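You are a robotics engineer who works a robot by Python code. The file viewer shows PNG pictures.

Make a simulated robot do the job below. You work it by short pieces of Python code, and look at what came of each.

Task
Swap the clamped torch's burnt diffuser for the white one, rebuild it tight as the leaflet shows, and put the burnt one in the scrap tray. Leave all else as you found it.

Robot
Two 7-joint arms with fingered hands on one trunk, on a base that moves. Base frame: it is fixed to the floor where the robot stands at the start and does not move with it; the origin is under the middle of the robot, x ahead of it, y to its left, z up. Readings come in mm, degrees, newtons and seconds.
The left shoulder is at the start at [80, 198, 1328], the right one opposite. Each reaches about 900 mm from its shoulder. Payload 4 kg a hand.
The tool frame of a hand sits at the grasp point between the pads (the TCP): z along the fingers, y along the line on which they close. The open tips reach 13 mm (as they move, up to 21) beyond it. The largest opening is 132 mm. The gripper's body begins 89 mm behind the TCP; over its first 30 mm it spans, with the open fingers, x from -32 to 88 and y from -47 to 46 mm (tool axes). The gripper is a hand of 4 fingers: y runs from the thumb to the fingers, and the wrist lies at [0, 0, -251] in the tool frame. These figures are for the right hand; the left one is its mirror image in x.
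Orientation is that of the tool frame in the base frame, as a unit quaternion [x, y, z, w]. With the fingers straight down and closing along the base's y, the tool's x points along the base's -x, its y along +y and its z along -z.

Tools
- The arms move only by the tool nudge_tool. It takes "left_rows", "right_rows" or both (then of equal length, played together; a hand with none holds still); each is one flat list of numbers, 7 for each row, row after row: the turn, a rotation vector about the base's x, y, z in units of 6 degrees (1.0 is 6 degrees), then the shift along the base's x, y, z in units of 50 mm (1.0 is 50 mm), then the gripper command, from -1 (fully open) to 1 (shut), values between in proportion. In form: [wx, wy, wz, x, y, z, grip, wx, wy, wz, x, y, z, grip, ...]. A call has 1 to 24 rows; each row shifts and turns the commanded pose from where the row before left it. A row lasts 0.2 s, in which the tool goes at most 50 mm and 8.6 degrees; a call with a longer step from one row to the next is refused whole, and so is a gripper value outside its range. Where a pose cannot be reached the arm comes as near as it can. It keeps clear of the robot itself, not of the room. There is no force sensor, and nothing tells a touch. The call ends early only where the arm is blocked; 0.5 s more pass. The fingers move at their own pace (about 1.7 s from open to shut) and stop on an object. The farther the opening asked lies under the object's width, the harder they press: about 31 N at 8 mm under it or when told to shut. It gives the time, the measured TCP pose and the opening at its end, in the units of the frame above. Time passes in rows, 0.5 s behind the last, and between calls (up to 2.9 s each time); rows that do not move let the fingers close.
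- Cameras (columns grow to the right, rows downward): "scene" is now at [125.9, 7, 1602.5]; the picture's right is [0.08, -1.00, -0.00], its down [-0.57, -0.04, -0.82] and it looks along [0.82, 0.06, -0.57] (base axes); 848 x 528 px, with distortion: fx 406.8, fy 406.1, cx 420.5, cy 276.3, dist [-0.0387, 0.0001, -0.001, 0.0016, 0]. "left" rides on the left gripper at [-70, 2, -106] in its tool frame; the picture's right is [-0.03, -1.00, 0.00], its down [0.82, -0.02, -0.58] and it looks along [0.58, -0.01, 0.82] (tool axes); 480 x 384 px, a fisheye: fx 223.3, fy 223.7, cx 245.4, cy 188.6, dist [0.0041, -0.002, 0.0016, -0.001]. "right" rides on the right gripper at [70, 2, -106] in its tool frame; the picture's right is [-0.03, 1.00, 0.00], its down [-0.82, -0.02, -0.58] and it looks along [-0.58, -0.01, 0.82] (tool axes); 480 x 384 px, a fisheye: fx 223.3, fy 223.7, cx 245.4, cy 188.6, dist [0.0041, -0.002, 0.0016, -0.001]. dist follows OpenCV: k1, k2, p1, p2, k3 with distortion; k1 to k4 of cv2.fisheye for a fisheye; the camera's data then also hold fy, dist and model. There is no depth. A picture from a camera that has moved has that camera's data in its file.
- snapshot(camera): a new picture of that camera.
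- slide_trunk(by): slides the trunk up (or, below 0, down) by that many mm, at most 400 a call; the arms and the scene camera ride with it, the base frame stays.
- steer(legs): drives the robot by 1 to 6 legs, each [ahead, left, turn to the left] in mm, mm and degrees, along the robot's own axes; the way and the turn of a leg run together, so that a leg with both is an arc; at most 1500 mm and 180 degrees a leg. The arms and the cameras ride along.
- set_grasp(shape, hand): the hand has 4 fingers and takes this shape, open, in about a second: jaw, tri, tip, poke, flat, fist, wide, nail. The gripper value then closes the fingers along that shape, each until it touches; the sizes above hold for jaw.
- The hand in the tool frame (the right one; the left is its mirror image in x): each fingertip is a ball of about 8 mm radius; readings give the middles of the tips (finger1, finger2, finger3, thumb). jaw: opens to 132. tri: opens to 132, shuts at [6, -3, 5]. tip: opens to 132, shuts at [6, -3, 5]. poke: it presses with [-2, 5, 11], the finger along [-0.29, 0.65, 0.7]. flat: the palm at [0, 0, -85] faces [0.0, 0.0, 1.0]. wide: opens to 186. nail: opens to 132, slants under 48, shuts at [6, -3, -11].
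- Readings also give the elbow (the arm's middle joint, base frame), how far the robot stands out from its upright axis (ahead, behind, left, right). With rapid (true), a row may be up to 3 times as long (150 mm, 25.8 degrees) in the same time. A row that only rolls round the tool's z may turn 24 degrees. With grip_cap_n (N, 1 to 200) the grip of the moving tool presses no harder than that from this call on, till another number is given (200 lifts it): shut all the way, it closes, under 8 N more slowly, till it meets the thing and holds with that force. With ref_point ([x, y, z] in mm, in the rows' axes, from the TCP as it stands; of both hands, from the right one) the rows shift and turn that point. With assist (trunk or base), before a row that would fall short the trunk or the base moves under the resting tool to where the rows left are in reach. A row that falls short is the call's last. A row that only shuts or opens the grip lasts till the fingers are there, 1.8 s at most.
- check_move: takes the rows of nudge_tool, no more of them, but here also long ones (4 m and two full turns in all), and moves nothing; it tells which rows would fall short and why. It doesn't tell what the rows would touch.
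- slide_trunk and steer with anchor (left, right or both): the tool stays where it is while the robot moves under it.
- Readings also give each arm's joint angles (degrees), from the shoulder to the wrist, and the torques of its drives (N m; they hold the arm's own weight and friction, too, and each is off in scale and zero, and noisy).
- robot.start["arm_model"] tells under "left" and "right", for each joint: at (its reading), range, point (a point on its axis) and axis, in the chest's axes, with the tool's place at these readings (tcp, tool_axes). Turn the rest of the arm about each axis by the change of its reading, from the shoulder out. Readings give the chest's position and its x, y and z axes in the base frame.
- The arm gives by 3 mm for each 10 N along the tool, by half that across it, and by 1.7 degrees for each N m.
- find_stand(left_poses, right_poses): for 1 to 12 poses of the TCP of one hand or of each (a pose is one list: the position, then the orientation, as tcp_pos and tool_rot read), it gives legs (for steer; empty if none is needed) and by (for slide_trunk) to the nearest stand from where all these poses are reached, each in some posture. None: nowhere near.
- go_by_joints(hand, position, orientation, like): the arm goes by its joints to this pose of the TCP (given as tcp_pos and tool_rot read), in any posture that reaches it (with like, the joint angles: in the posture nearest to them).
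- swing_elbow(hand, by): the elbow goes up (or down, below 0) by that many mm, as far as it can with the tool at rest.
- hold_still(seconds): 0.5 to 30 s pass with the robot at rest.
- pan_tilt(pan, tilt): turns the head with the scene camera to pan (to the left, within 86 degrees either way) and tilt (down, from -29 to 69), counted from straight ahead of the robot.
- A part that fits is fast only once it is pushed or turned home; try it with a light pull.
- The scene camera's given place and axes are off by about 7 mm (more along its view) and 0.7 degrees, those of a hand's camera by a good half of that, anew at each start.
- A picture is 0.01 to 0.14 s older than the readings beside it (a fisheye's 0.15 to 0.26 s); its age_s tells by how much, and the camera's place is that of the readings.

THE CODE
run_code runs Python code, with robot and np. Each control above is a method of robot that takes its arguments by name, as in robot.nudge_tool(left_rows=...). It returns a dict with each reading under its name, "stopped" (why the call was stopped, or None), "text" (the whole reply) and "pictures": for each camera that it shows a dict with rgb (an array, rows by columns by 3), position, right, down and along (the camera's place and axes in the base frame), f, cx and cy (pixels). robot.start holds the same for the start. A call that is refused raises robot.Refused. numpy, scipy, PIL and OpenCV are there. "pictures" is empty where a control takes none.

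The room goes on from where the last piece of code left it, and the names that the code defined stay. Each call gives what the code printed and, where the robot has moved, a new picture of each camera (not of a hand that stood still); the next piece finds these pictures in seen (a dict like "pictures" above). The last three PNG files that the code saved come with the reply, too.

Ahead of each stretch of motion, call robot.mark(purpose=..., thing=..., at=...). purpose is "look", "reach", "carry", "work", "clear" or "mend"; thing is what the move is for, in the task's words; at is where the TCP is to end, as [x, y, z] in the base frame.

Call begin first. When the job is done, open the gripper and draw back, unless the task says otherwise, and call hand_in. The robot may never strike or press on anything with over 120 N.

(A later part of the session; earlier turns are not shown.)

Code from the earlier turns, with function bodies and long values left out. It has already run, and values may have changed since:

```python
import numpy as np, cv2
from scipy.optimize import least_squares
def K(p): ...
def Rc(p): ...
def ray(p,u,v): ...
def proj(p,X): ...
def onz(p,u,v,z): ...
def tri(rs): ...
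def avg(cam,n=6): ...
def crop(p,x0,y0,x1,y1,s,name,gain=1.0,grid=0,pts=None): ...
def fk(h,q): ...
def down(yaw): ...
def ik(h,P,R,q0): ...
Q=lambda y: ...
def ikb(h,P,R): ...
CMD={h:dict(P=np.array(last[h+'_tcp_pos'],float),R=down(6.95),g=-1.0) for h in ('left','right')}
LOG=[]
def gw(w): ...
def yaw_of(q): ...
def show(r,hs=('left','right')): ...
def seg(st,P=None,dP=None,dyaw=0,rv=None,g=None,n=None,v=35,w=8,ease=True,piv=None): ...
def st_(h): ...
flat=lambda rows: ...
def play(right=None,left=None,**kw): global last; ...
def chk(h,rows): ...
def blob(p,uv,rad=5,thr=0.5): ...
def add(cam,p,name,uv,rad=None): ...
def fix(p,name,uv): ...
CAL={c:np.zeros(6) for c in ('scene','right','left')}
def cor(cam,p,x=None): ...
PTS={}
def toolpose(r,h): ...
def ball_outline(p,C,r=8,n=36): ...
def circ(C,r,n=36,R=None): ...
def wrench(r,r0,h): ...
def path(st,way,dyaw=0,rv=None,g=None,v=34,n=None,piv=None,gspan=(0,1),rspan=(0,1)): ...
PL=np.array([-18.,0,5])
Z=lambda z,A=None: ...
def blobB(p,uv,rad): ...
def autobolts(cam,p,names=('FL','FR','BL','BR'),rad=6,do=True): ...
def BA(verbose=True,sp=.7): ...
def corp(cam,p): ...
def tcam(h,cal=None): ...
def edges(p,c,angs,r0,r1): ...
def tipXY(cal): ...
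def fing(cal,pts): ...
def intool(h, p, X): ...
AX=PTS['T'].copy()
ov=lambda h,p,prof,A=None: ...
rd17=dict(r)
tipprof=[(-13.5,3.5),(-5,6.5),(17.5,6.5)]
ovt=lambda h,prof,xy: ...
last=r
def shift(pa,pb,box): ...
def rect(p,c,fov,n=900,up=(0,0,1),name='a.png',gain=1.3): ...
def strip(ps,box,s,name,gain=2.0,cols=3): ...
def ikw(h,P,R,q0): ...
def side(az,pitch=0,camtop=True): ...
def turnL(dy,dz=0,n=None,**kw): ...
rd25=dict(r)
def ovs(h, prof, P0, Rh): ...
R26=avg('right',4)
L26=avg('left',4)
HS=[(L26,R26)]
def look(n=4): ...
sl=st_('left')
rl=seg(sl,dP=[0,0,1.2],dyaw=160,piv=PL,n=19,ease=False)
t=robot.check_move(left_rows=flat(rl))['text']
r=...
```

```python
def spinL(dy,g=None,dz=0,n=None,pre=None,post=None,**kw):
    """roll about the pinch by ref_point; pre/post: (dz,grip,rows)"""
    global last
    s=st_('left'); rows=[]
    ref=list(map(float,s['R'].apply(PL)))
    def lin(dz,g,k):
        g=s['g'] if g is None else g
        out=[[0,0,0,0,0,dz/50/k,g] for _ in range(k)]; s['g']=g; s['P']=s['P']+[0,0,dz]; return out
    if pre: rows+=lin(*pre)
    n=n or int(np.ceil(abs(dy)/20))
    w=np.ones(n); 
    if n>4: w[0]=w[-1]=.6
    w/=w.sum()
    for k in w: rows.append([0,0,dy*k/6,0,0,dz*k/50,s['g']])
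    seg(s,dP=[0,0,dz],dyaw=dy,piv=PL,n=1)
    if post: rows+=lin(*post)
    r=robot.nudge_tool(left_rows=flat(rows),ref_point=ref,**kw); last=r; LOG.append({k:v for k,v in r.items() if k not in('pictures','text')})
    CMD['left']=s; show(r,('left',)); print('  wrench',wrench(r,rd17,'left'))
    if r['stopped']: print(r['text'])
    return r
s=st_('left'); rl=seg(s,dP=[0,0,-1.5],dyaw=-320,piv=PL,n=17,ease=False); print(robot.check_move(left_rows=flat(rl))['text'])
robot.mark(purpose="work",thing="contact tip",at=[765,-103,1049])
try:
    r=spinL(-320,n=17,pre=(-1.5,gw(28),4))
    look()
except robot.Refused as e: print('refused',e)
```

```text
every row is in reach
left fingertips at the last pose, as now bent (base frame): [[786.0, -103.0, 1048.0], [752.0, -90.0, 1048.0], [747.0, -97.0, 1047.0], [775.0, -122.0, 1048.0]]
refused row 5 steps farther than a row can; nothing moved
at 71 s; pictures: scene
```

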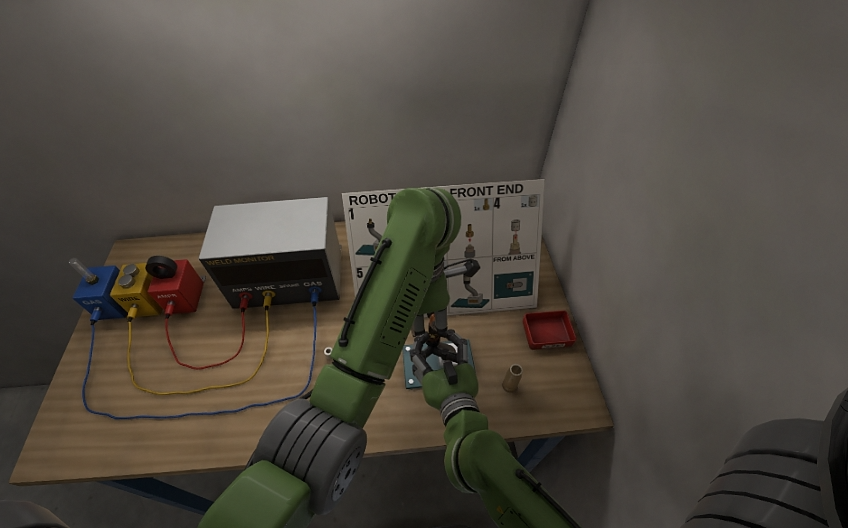

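```python
s=st_('left'); rl=seg(s,dP=[0,0,-1.5],g=gw(30),n=1,ease=False)+seg(s,n=2)+seg(s,dyaw=-320,piv=PL,n=21,ease=True)
print(max(abs(x[2])*6 for x in rl))
r=play(left=(s,rl),rapid=True); rd30=dict(r); look(); L30,R30=HS[-1]
crop(L30,195,100,285,190,12,'c.png',1.3,10,ovt('left',tipprof,(-18,0)))
```

```text
19.799157758341437
left t 77.5 pos [763.7, -103.6, 1051.7] cmd [ 765.3 -103.1 1049. ] yaw -33.2 z [  0.03   0.11 -57.3 ] w 30.3
   tips [[-17.9, 22.9, 5.2], [18.1, 24.0, 5.9], [18.0, -22.3, 4.9], [-17.8, -23.5, 5.2]] 
   q [-32.7, -6.7, 85.4, 25.4, 132.0, 131.2, -145.1] tau [0.59, 12.48, 12.21, 6.24, 0.02, 0.04, 0.07]
at 77 s; pictures: scene, left, a.png, b.png, c.png
```

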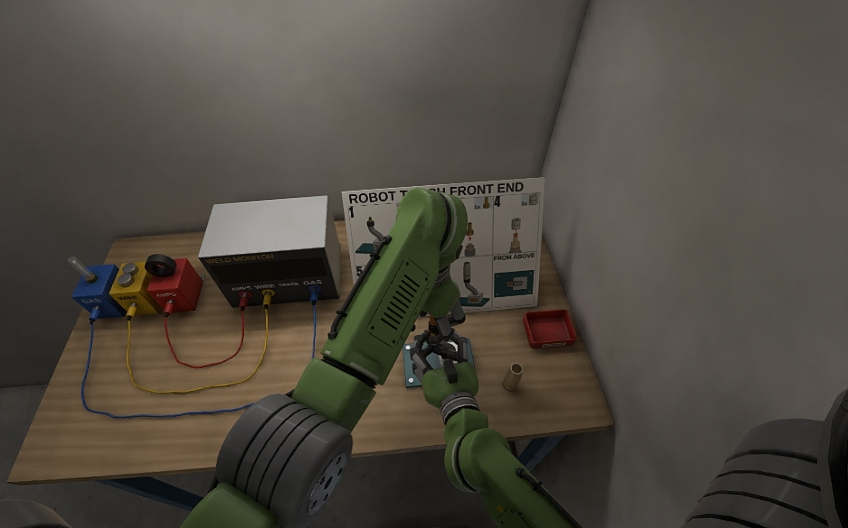

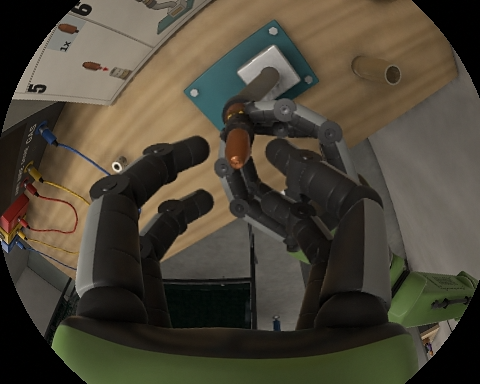

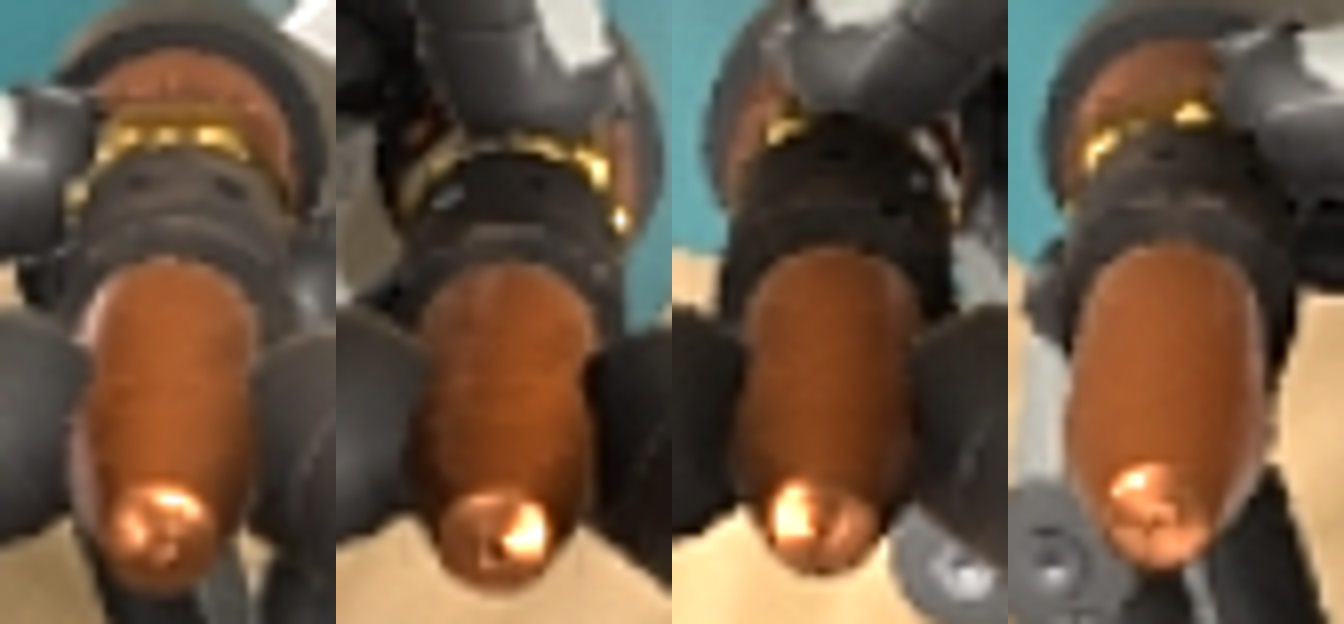

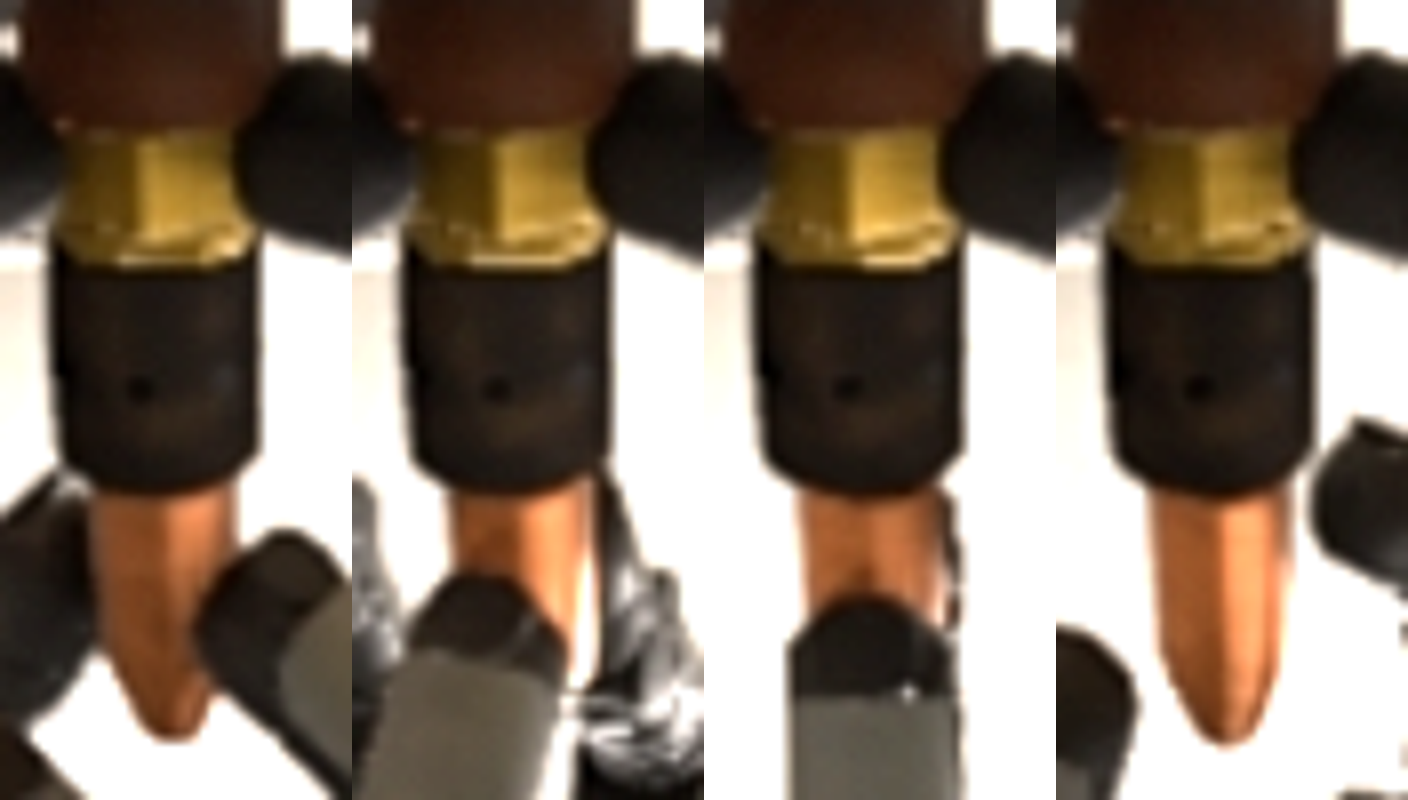

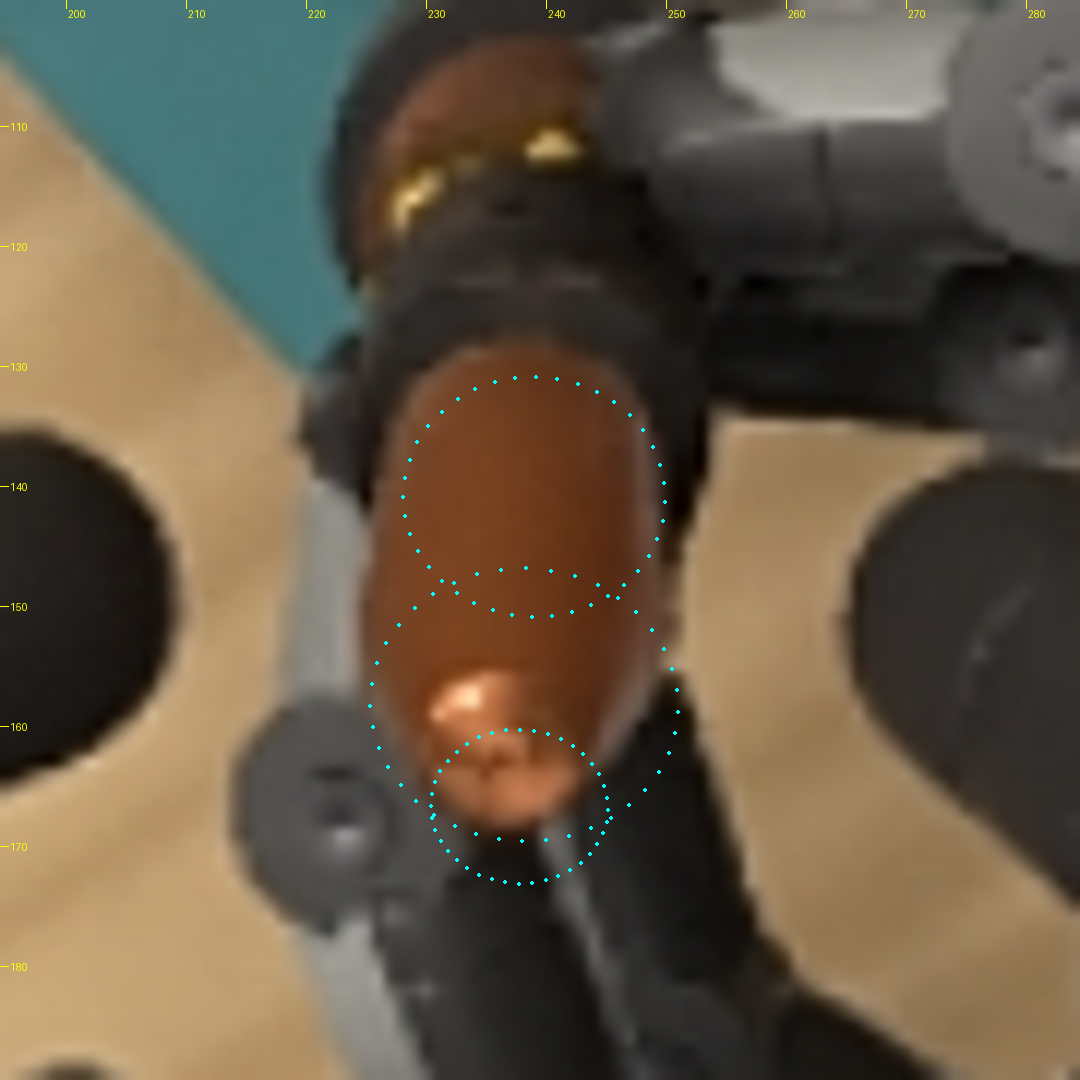

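```python
def locate(cam,p,obs,sp=1.0,sr=.1):
    def f(x):
        c=cor(cam,p,CAL[cam]+x); return np.r_[((np.atleast_2d(proj(c,[o[0] for o in obs]))-[o[1] for o in obs])/.3).ravel(),x/[sp,sp,sp,sr,sr,sr]]
    s=least_squares(f,np.zeros(6),loss='soft_l1'); p['pp']=s.x; return s.fun[:-6].reshape(-1,2)*.3
def bolts(cam,p,names,rad=6): return [(PTS[n],blobB(p,proj(corp(cam,p),PTS[n]),rad)) for n in names]
o=bolts('left',L30,('FL','FR','BL','BR'))
o=[o[1],o[2],o[3]]
print(locate('left',L30,o+[(AX+[0,0,.6],(236.4,162.2))]), L30['pp'], intool('left',L30,AX))
def profile_v(p,u0,u1,v0,v1,ch=2):
    a=p['rgb'].astype(float)[v0:v1,u0:u1,ch].mean(1); vv=np.arange(0,len(a)-1,.02)
    from scipy.interpolate import CubicSpline as CS
    g=CS(np.arange(len(a)),a)(vv,1); return v0+vv[np.argmax(np.abs(g))]
for p in (HS[1][1],R30): print(profile_v(p,244,247,268,277),profile_v(p,243,247,238,246,0),profile_v(p,240,246,210,217,0))
print(proj(corp('right',R30),AX+[0,0,1])-proj(corp('right',R30),AX))
```

```text
[[-0.06 -0.07]
 [ 0.11  0.13]
 [-0.03  0.07]
 [-0.   -0.05]] [-0.02 -0.57  0.99 -0.03  0.01 -0.02] [-18.49   0.77  -9.19]
272.42 241.66 210.0
272.94 242.44 210.0
[0.03 0.98]
at 77 s; pictures: none, as the robot has not moved
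```

```python
s=st_('left'); rl=seg(s,dP=s['R'].apply([-0.4,0.7,2.2]),g=gw(20),n=2)+seg(s,g=1,n=1)+seg(s,n=5)
robot.mark(purpose="work",thing="contact tip",at=[772,-96,1049])
r=play(left=(s,rl),grip_cap_n=15); rd31=dict(r)
r=turnL(160,1.5,n=19); look()
r=turnL(160,0.5,n=19); look()
```

```text
left t 79.6 pos [765.8, -102.5, 1050.6] cmd [ 766.  -102.7 1046.8] yaw -33.2 z [  0.03   0.11 -57.3 ] w 13.0
   tips [[-18.3, 11.4, 4.8], [18.2, 6.6, 2.4], [17.3, -4.7, 2.9], [-18.0, -11.8, 4.2]] 
   q [-32.7, -6.5, 85.0, 25.5, 132.3, 130.8, -145.0] tau [0.96, 11.99, 12.05, 6.22, -0.07, 0.13, 0.04]
left t 83.9 pos [790.4, -129.0, 1052.0] cmd [ 791.9 -126.9 1048.3] yaw 127.0 z [ -0.1    0.05 -57.3 ] w 12.6
   tips [[-18.1, 11.3, 4.1], [18.2, 6.6, 2.4], [17.3, -4.7, 2.9], [-18.0, -11.8, 4.2]] 
   q [-33.9, 11.0, 50.6, 51.9, 118.3, 149.7, 2.4] tau [1.24, 15.84, 13.41, 6.91, -0.33, -0.26, -0.01]
  wrench (array([ 4.37, -1.23,  2.15]), array([ 0.26,  0.58, -0.08]))
left t 88.2 pos [774.3, -95.4, 1051.3] cmd [ 775.9  -95.3 1048.8] yaw -72.9 z [ -0.12   0.23 -57.3 ] w 12.6
   tips [[-18.1, 11.3, 4.1], [18.2, 6.6, 2.4], [17.3, -4.7, 2.9], [-18.0, -11.8, 4.2]] 
   q [-31.3, 5.6, 49.5, 61.6, 110.0, 159.1, 151.5] tau [0.97, 13.99, 11.43, 6.46, 0.01, 0.14, 0.07]
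  wrench (array([ 3.17, -1.6 , -0.82]), array([-0.06,  0.32,  0.01]))
at 88 s; pictures: scene, left, a.png, b.png
```

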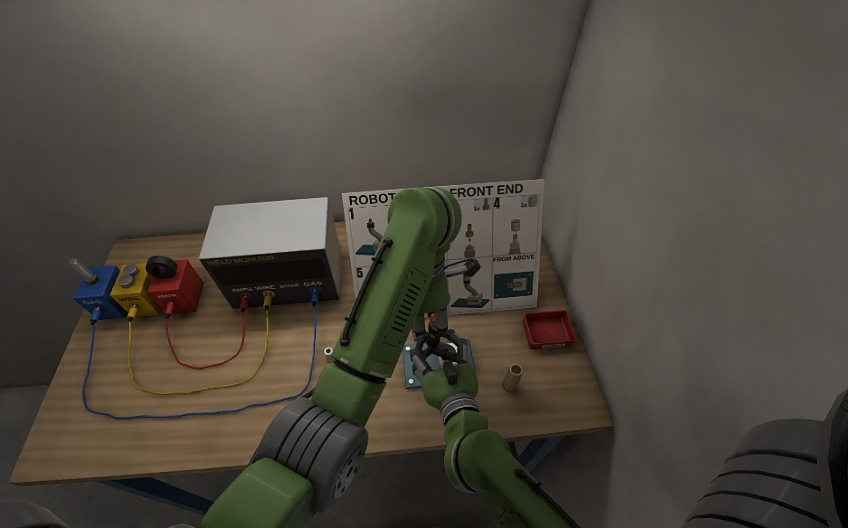

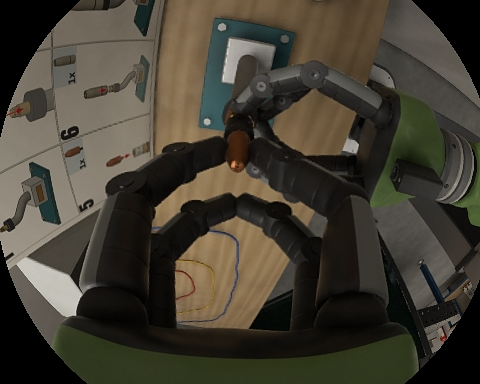

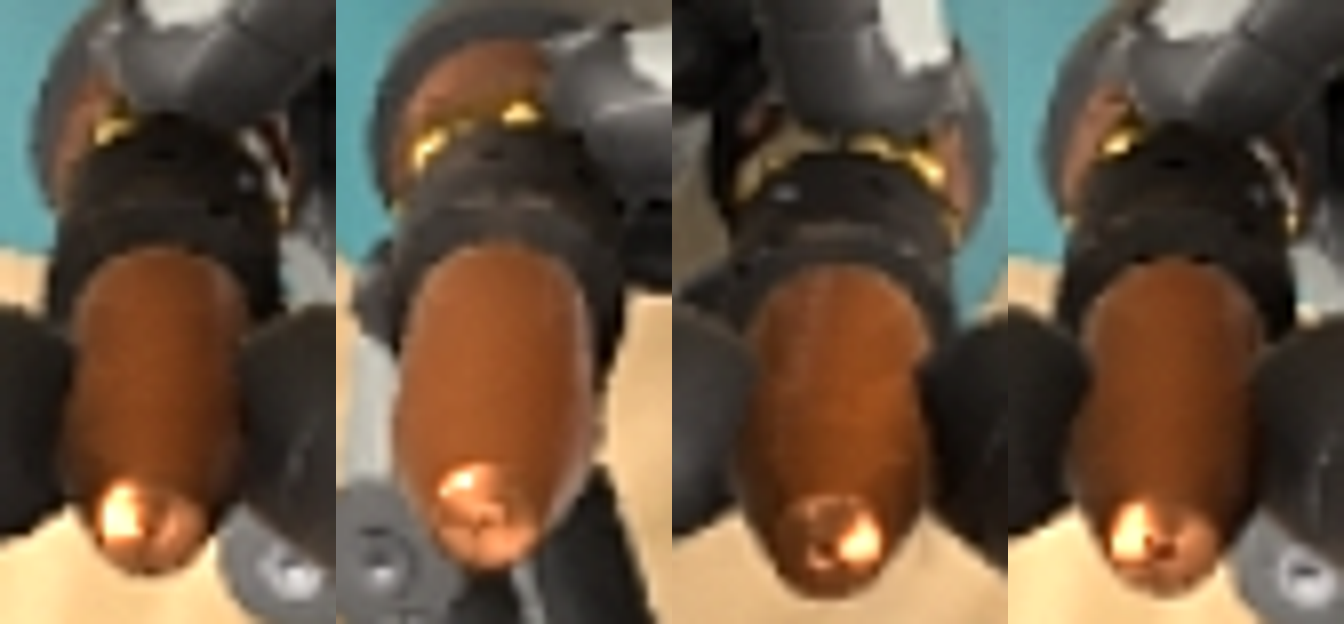

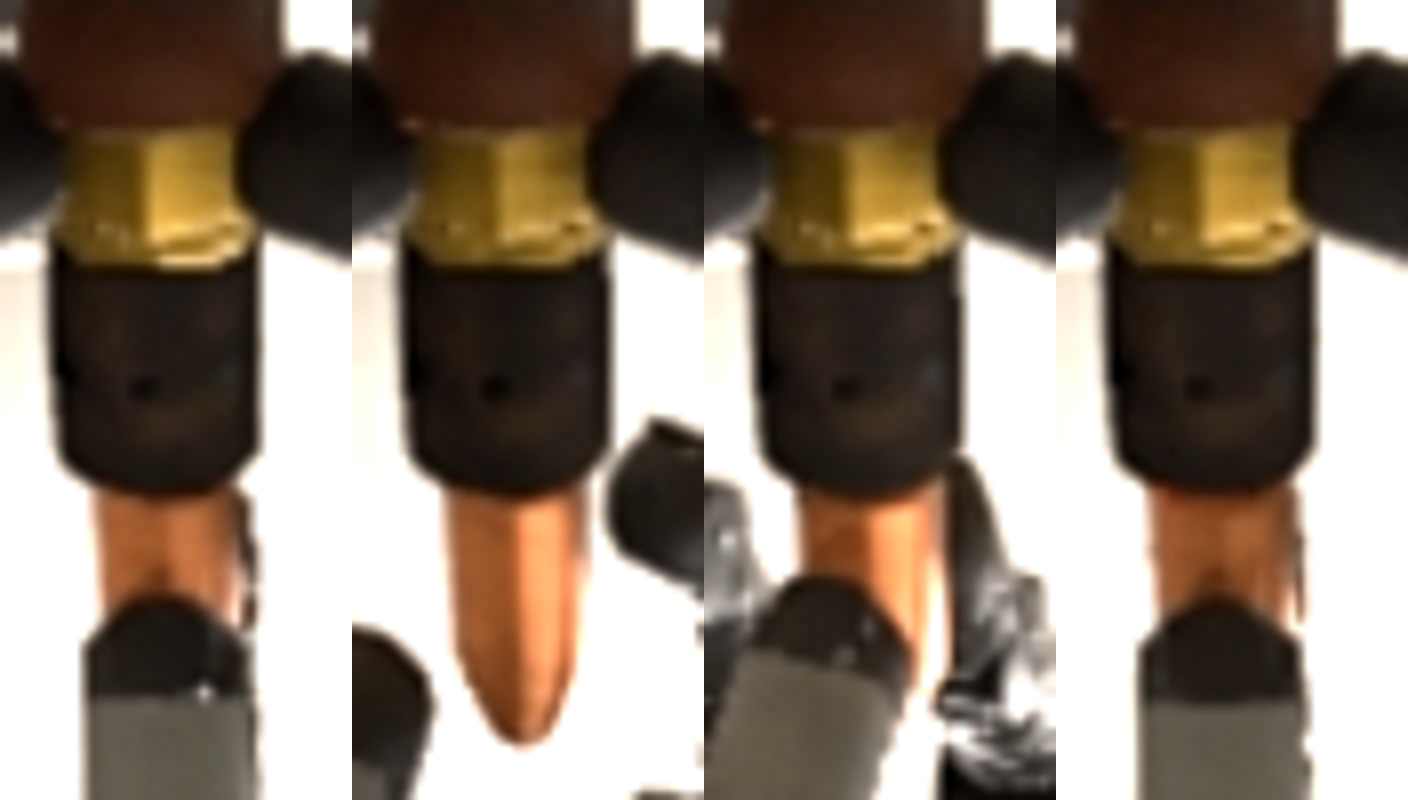

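```python
rb=dict(last)
r=turnL(0,3,n=2); print(wrench(r,rb,'left')); look()
```

```text
left t 89.1 pos [775.0, -95.2, 1052.2] cmd [ 775.9  -95.3 1051.8] yaw -73.3 z [ -0.12   0.23 -57.3 ] w 12.6
   tips [[-18.1, 11.3, 4.1], [18.2, 6.6, 2.4], [17.3, -4.7, 2.9], [-18.0, -11.8, 4.2]] 
   q [-31.3, 5.6, 49.8, 61.2, 109.8, 159.3, 151.1] tau [0.85, 15.98, 13.64, 7.53, 0.0, 0.17, 0.06]
  wrench (array([ 3.05, -1.71,  3.65]), array([ 0.03,  0.41, -0.  ]))
(array([-0.15, -0.09,  4.5 ]), array([ 0.09,  0.1 , -0.01]))
at 89 s; pictures: scene, a.png, b.png
```

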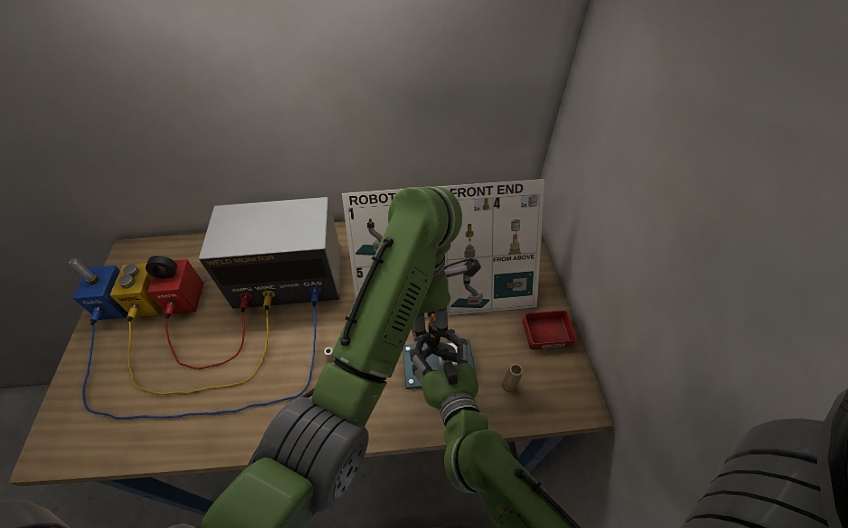

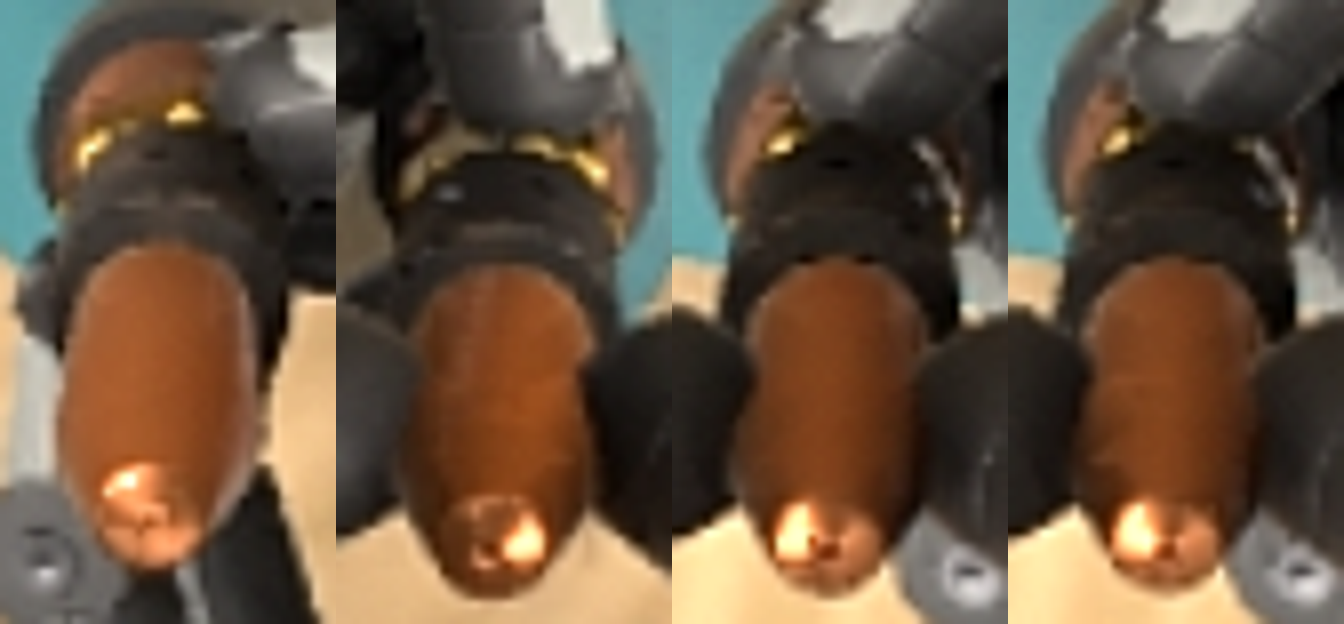

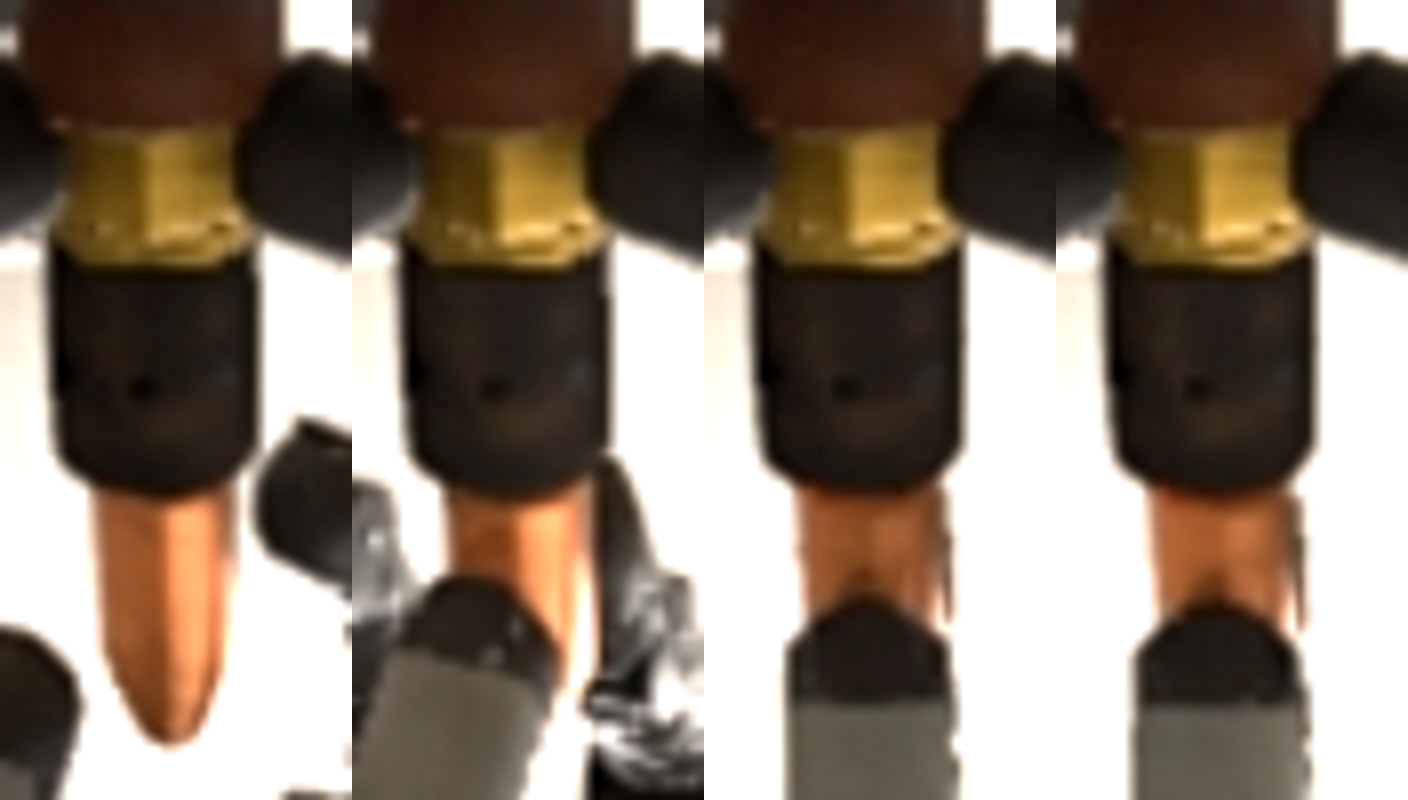

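```python
def windback(dy,dz):
    s=st_('left'); rl=seg(s,dP=[0,0,dz],g=gw(30),n=1,ease=False)+seg(s,n=2)+seg(s,dyaw=dy,piv=PL,n=21,ease=True)
    return play(left=(s,rl),rapid=True)
robot.mark(purpose="work",thing="contact tip",at=[766,-103,1048])
r=windback(-320,-3.8); look(); L32,R32=HS[-1]
crop(L32,195,100,285,190,12,'c.png',1.3,10,ovt('left',tipprof,(-18,0)))
print(profile_v(R32,244,247,268,278),profile_v(R32,243,247,238,246,0))
```

```text
left t 94.3 pos [764.6, -102.9, 1051.6] cmd [ 766.  -102.7 1048. ] yaw -33.1 z [ -0.08   0.14 -57.3 ] w 30.7
   tips [[-18.8, 22.9, 4.7], [18.0, 22.9, 5.3], [18.4, -23.2, 5.6], [-18.3, -23.1, 4.9]] 
   q [-32.6, -6.7, 86.9, 23.3, 132.8, 130.0, -144.6] tau [0.68, 12.57, 12.47, 6.33, -0.15, 0.15, 0.08]
273.52 243.94
at 94 s; pictures: scene, left, a.png, b.png, c.png
```

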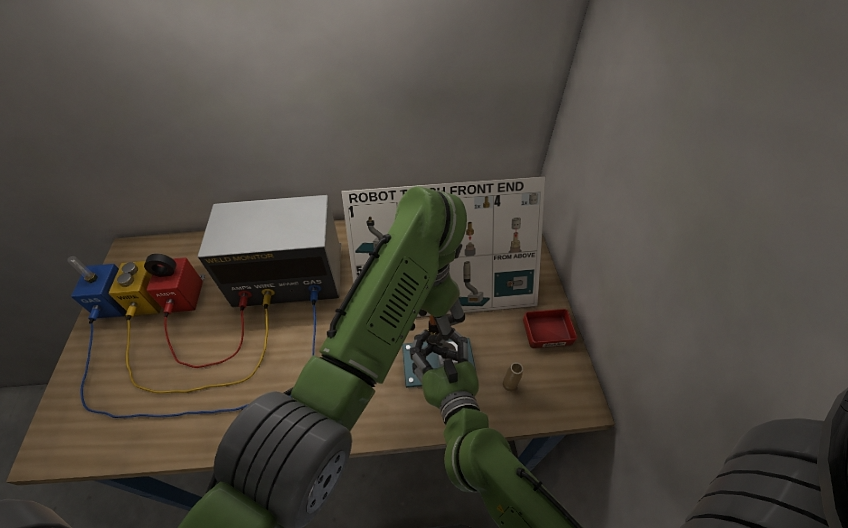

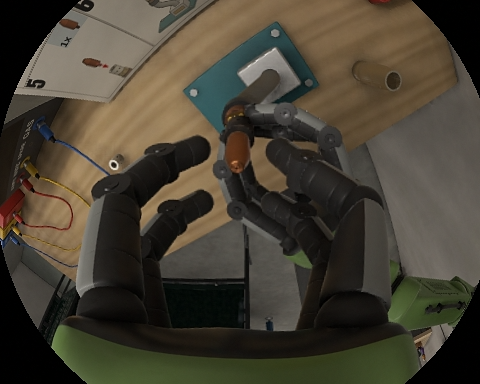

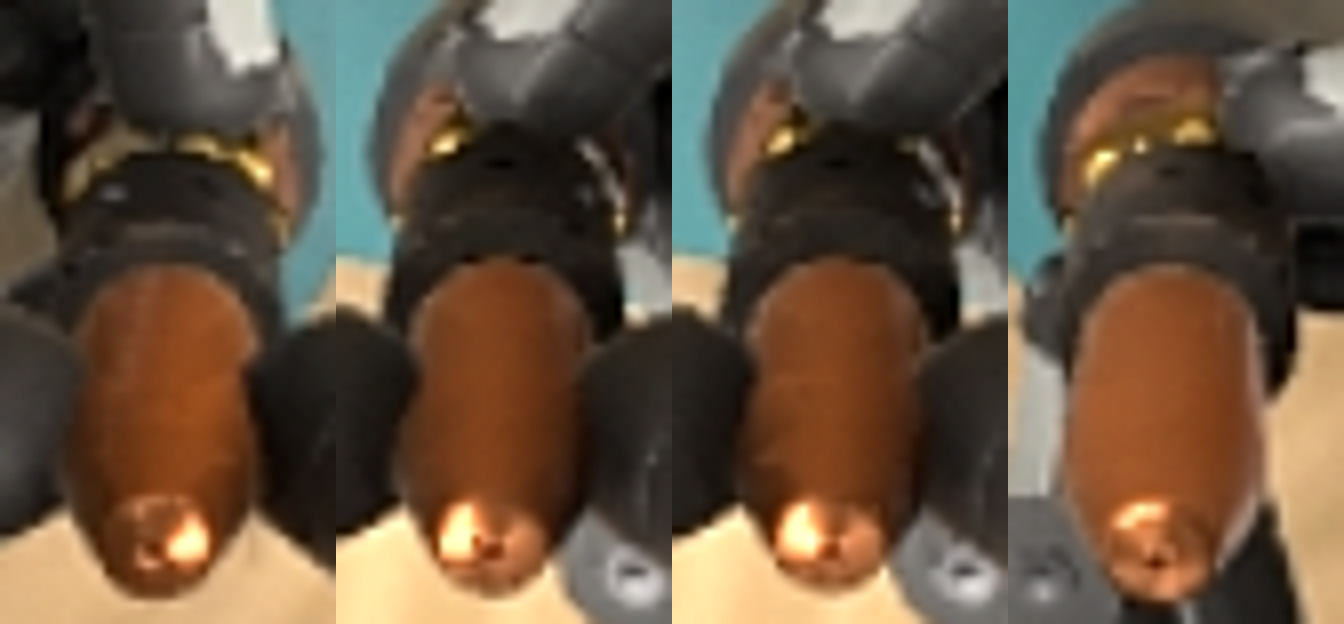

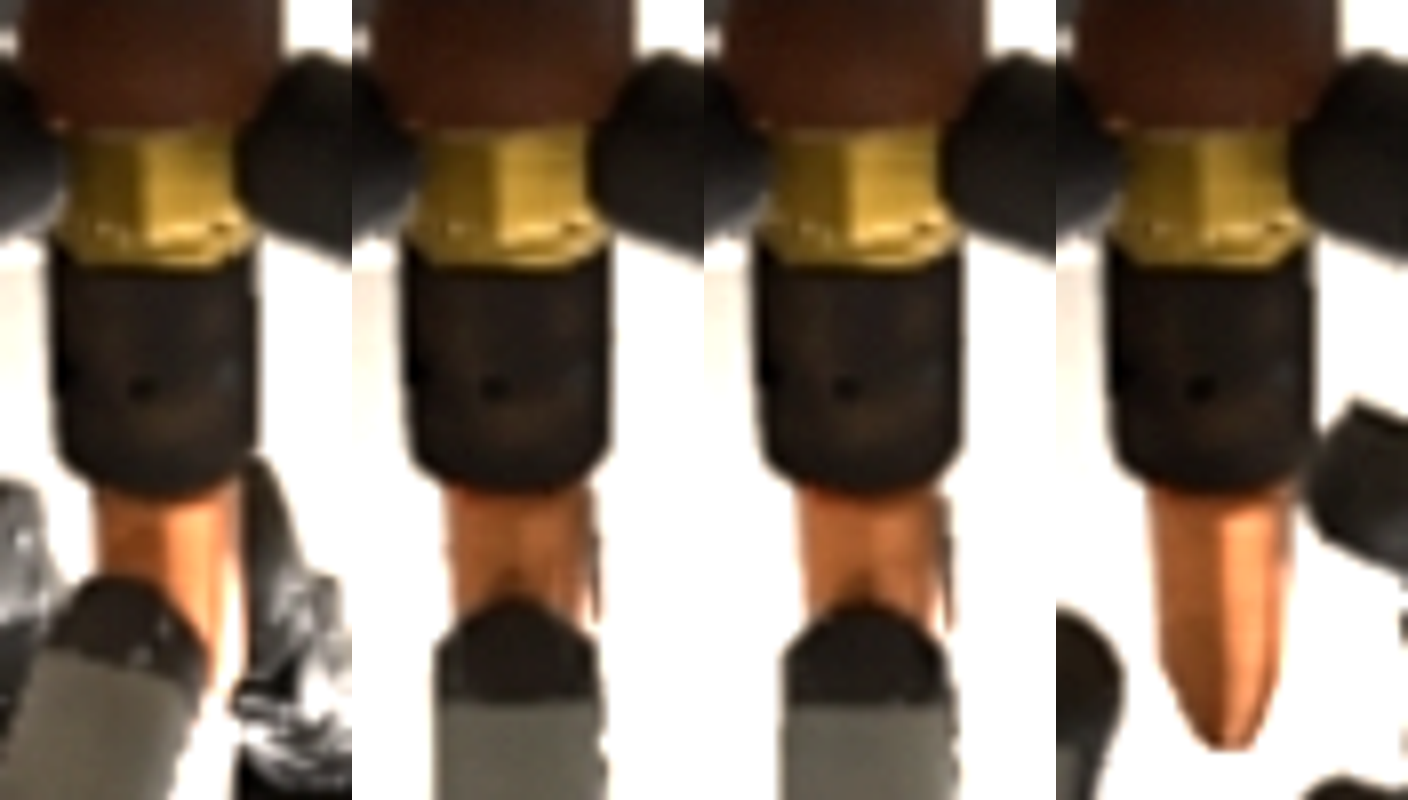

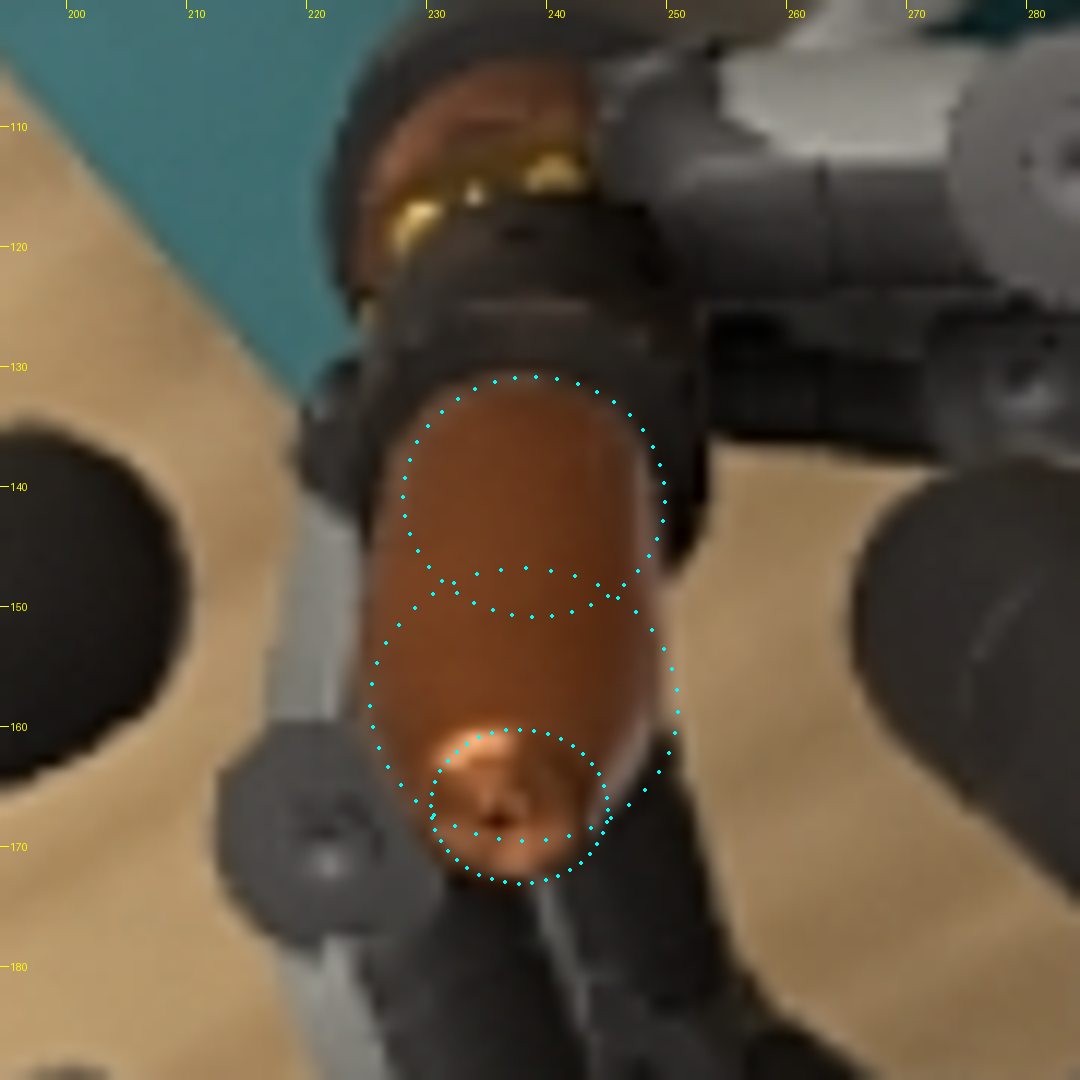

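```python
s=st_('left'); rl=seg(s,dP=s['R'].apply([0,0.6,0]),g=gw(20),n=1)+seg(s,g=1,n=1)+seg(s,n=5)
robot.mark(purpose="work",thing="contact tip",at=[776,-95,1052])
r=play(left=(s,rl),grip_cap_n=15); rd33=dict(r)
r=turnL(160,2.5,n=19); look()
Fz=wrench(r,rd17,'left')[0][2]
```

```text
left t 96.6 pos [764.5, -103.0, 1051.4] cmd [ 766.4 -102.2 1048. ] yaw -32.9 z [  0.03   0.11 -57.3 ] w 7.2
   tips [[-18.3, 11.3, 4.9], [18.9, 6.1, 5.4], [18.0, -4.8, 4.9], [-18.3, -13.5, 3.7]] 
   q [-32.6, -6.7, 86.9, 23.3, 132.8, 130.0, -144.4] tau [0.9, 12.78, 12.43, 6.64, 0.08, 0.13, 0.09]
left t 100.8 pos [789.7, -127.8, 1051.7] cmd [ 792.3 -126.4 1050.5] yaw 126.9 z [ -0.26  -0.26 -57.3 ] w 5.6
   tips [[-18.3, 11.3, 4.9], [17.9, 5.5, 5.0], [18.0, -4.8, 4.9], [-17.9, -12.2, 4.5]] 
   q [-33.6, 10.5, 52.3, 50.3, 119.3, 149.1, 2.8] tau [2.72, 16.58, 12.93, 7.46, -0.94, -0.65, 0.01]
  wrench (array([4.67, 1.82, 3.64]), array([ 0.16,  0.52, -0.06]))
at 101 s; pictures: scene, left, a.png, b.png
```

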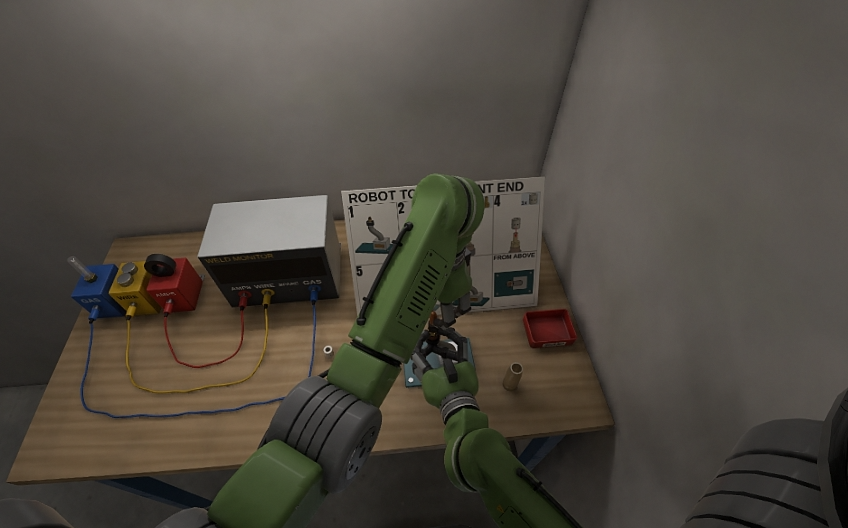

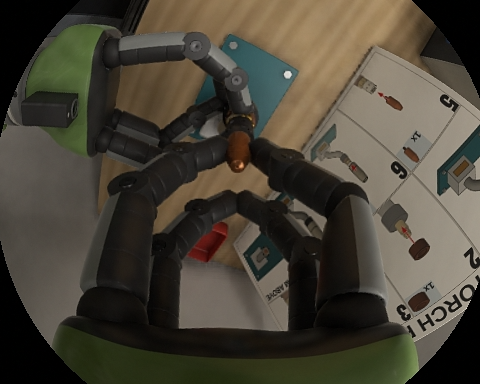

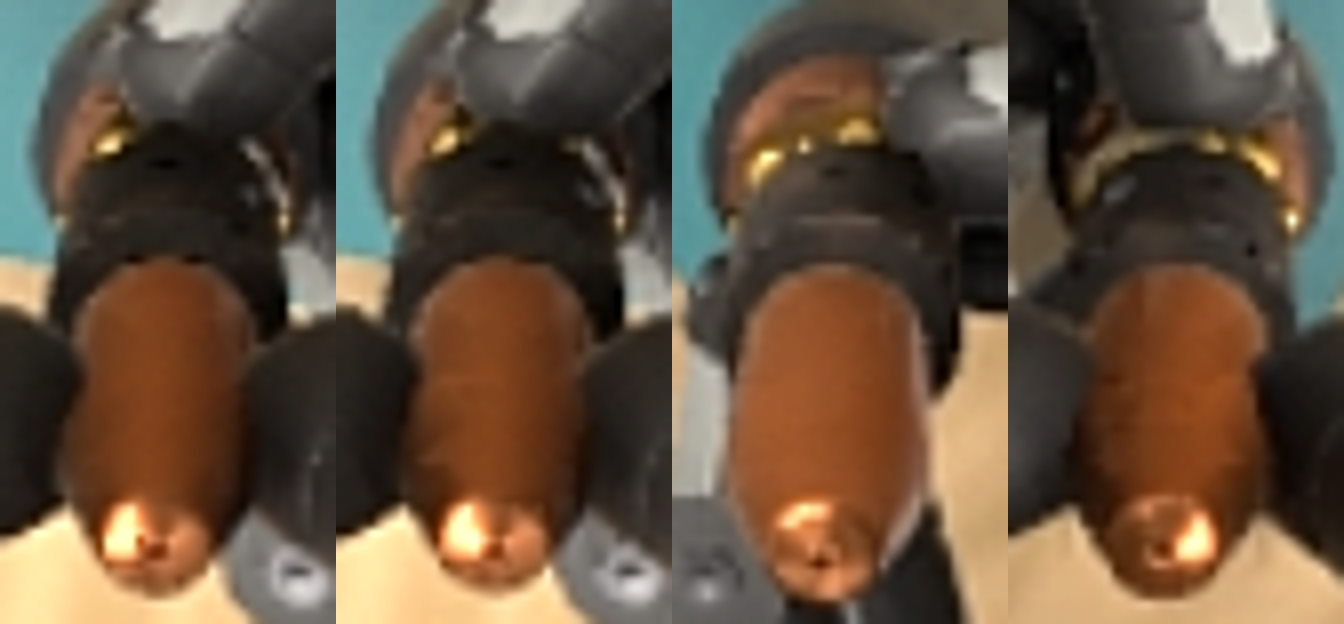

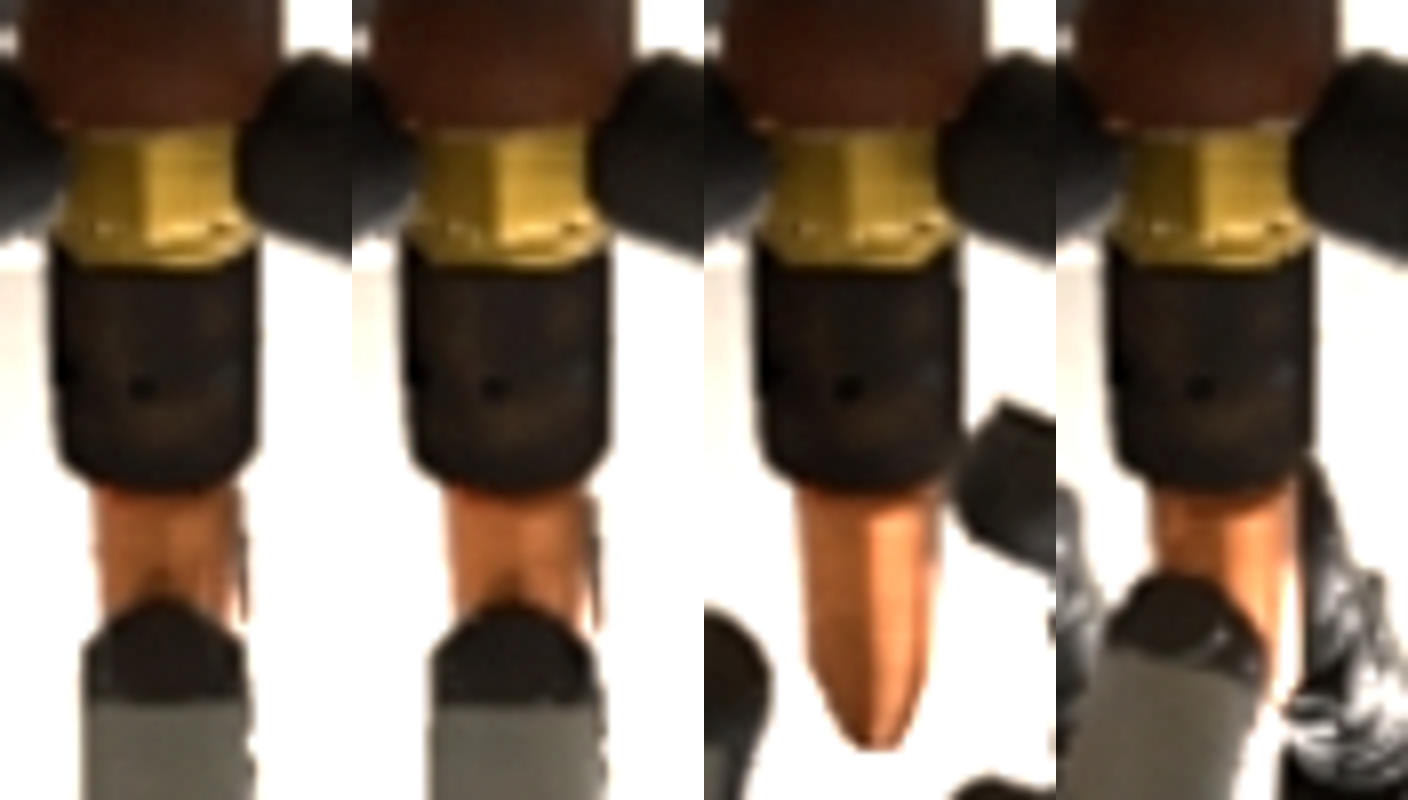

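```python
s=st_('left'); rl=seg(s,dP=[-0.8,-0.3,1.5],dyaw=160,piv=PL,n=19,ease=False)
r=play(left=(s,rl)); print(wrench(r,rd17,'left')); look()
```

```text
left t 105.1 pos [774.8, -94.9, 1053.6] cmd [ 775.4  -95.1 1052. ] yaw -72.9 z [ -0.09   0.07 -57.3 ] w 5.5
   tips [[-18.3, 11.3, 4.9], [17.9, 5.5, 5.0], [18.0, -4.8, 4.9], [-17.9, -12.2, 4.5]] 
   q [-31.2, 4.4, 52.4, 59.3, 112.1, 157.0, 153.6] tau [1.55, 15.42, 13.47, 7.0, -0.09, 0.16, -0.01]
(array([ 2.45, -0.02,  3.41]), array([-0.05,  0.65, -0.07]))
at 105 s; pictures: scene, left, a.png, b.png
```

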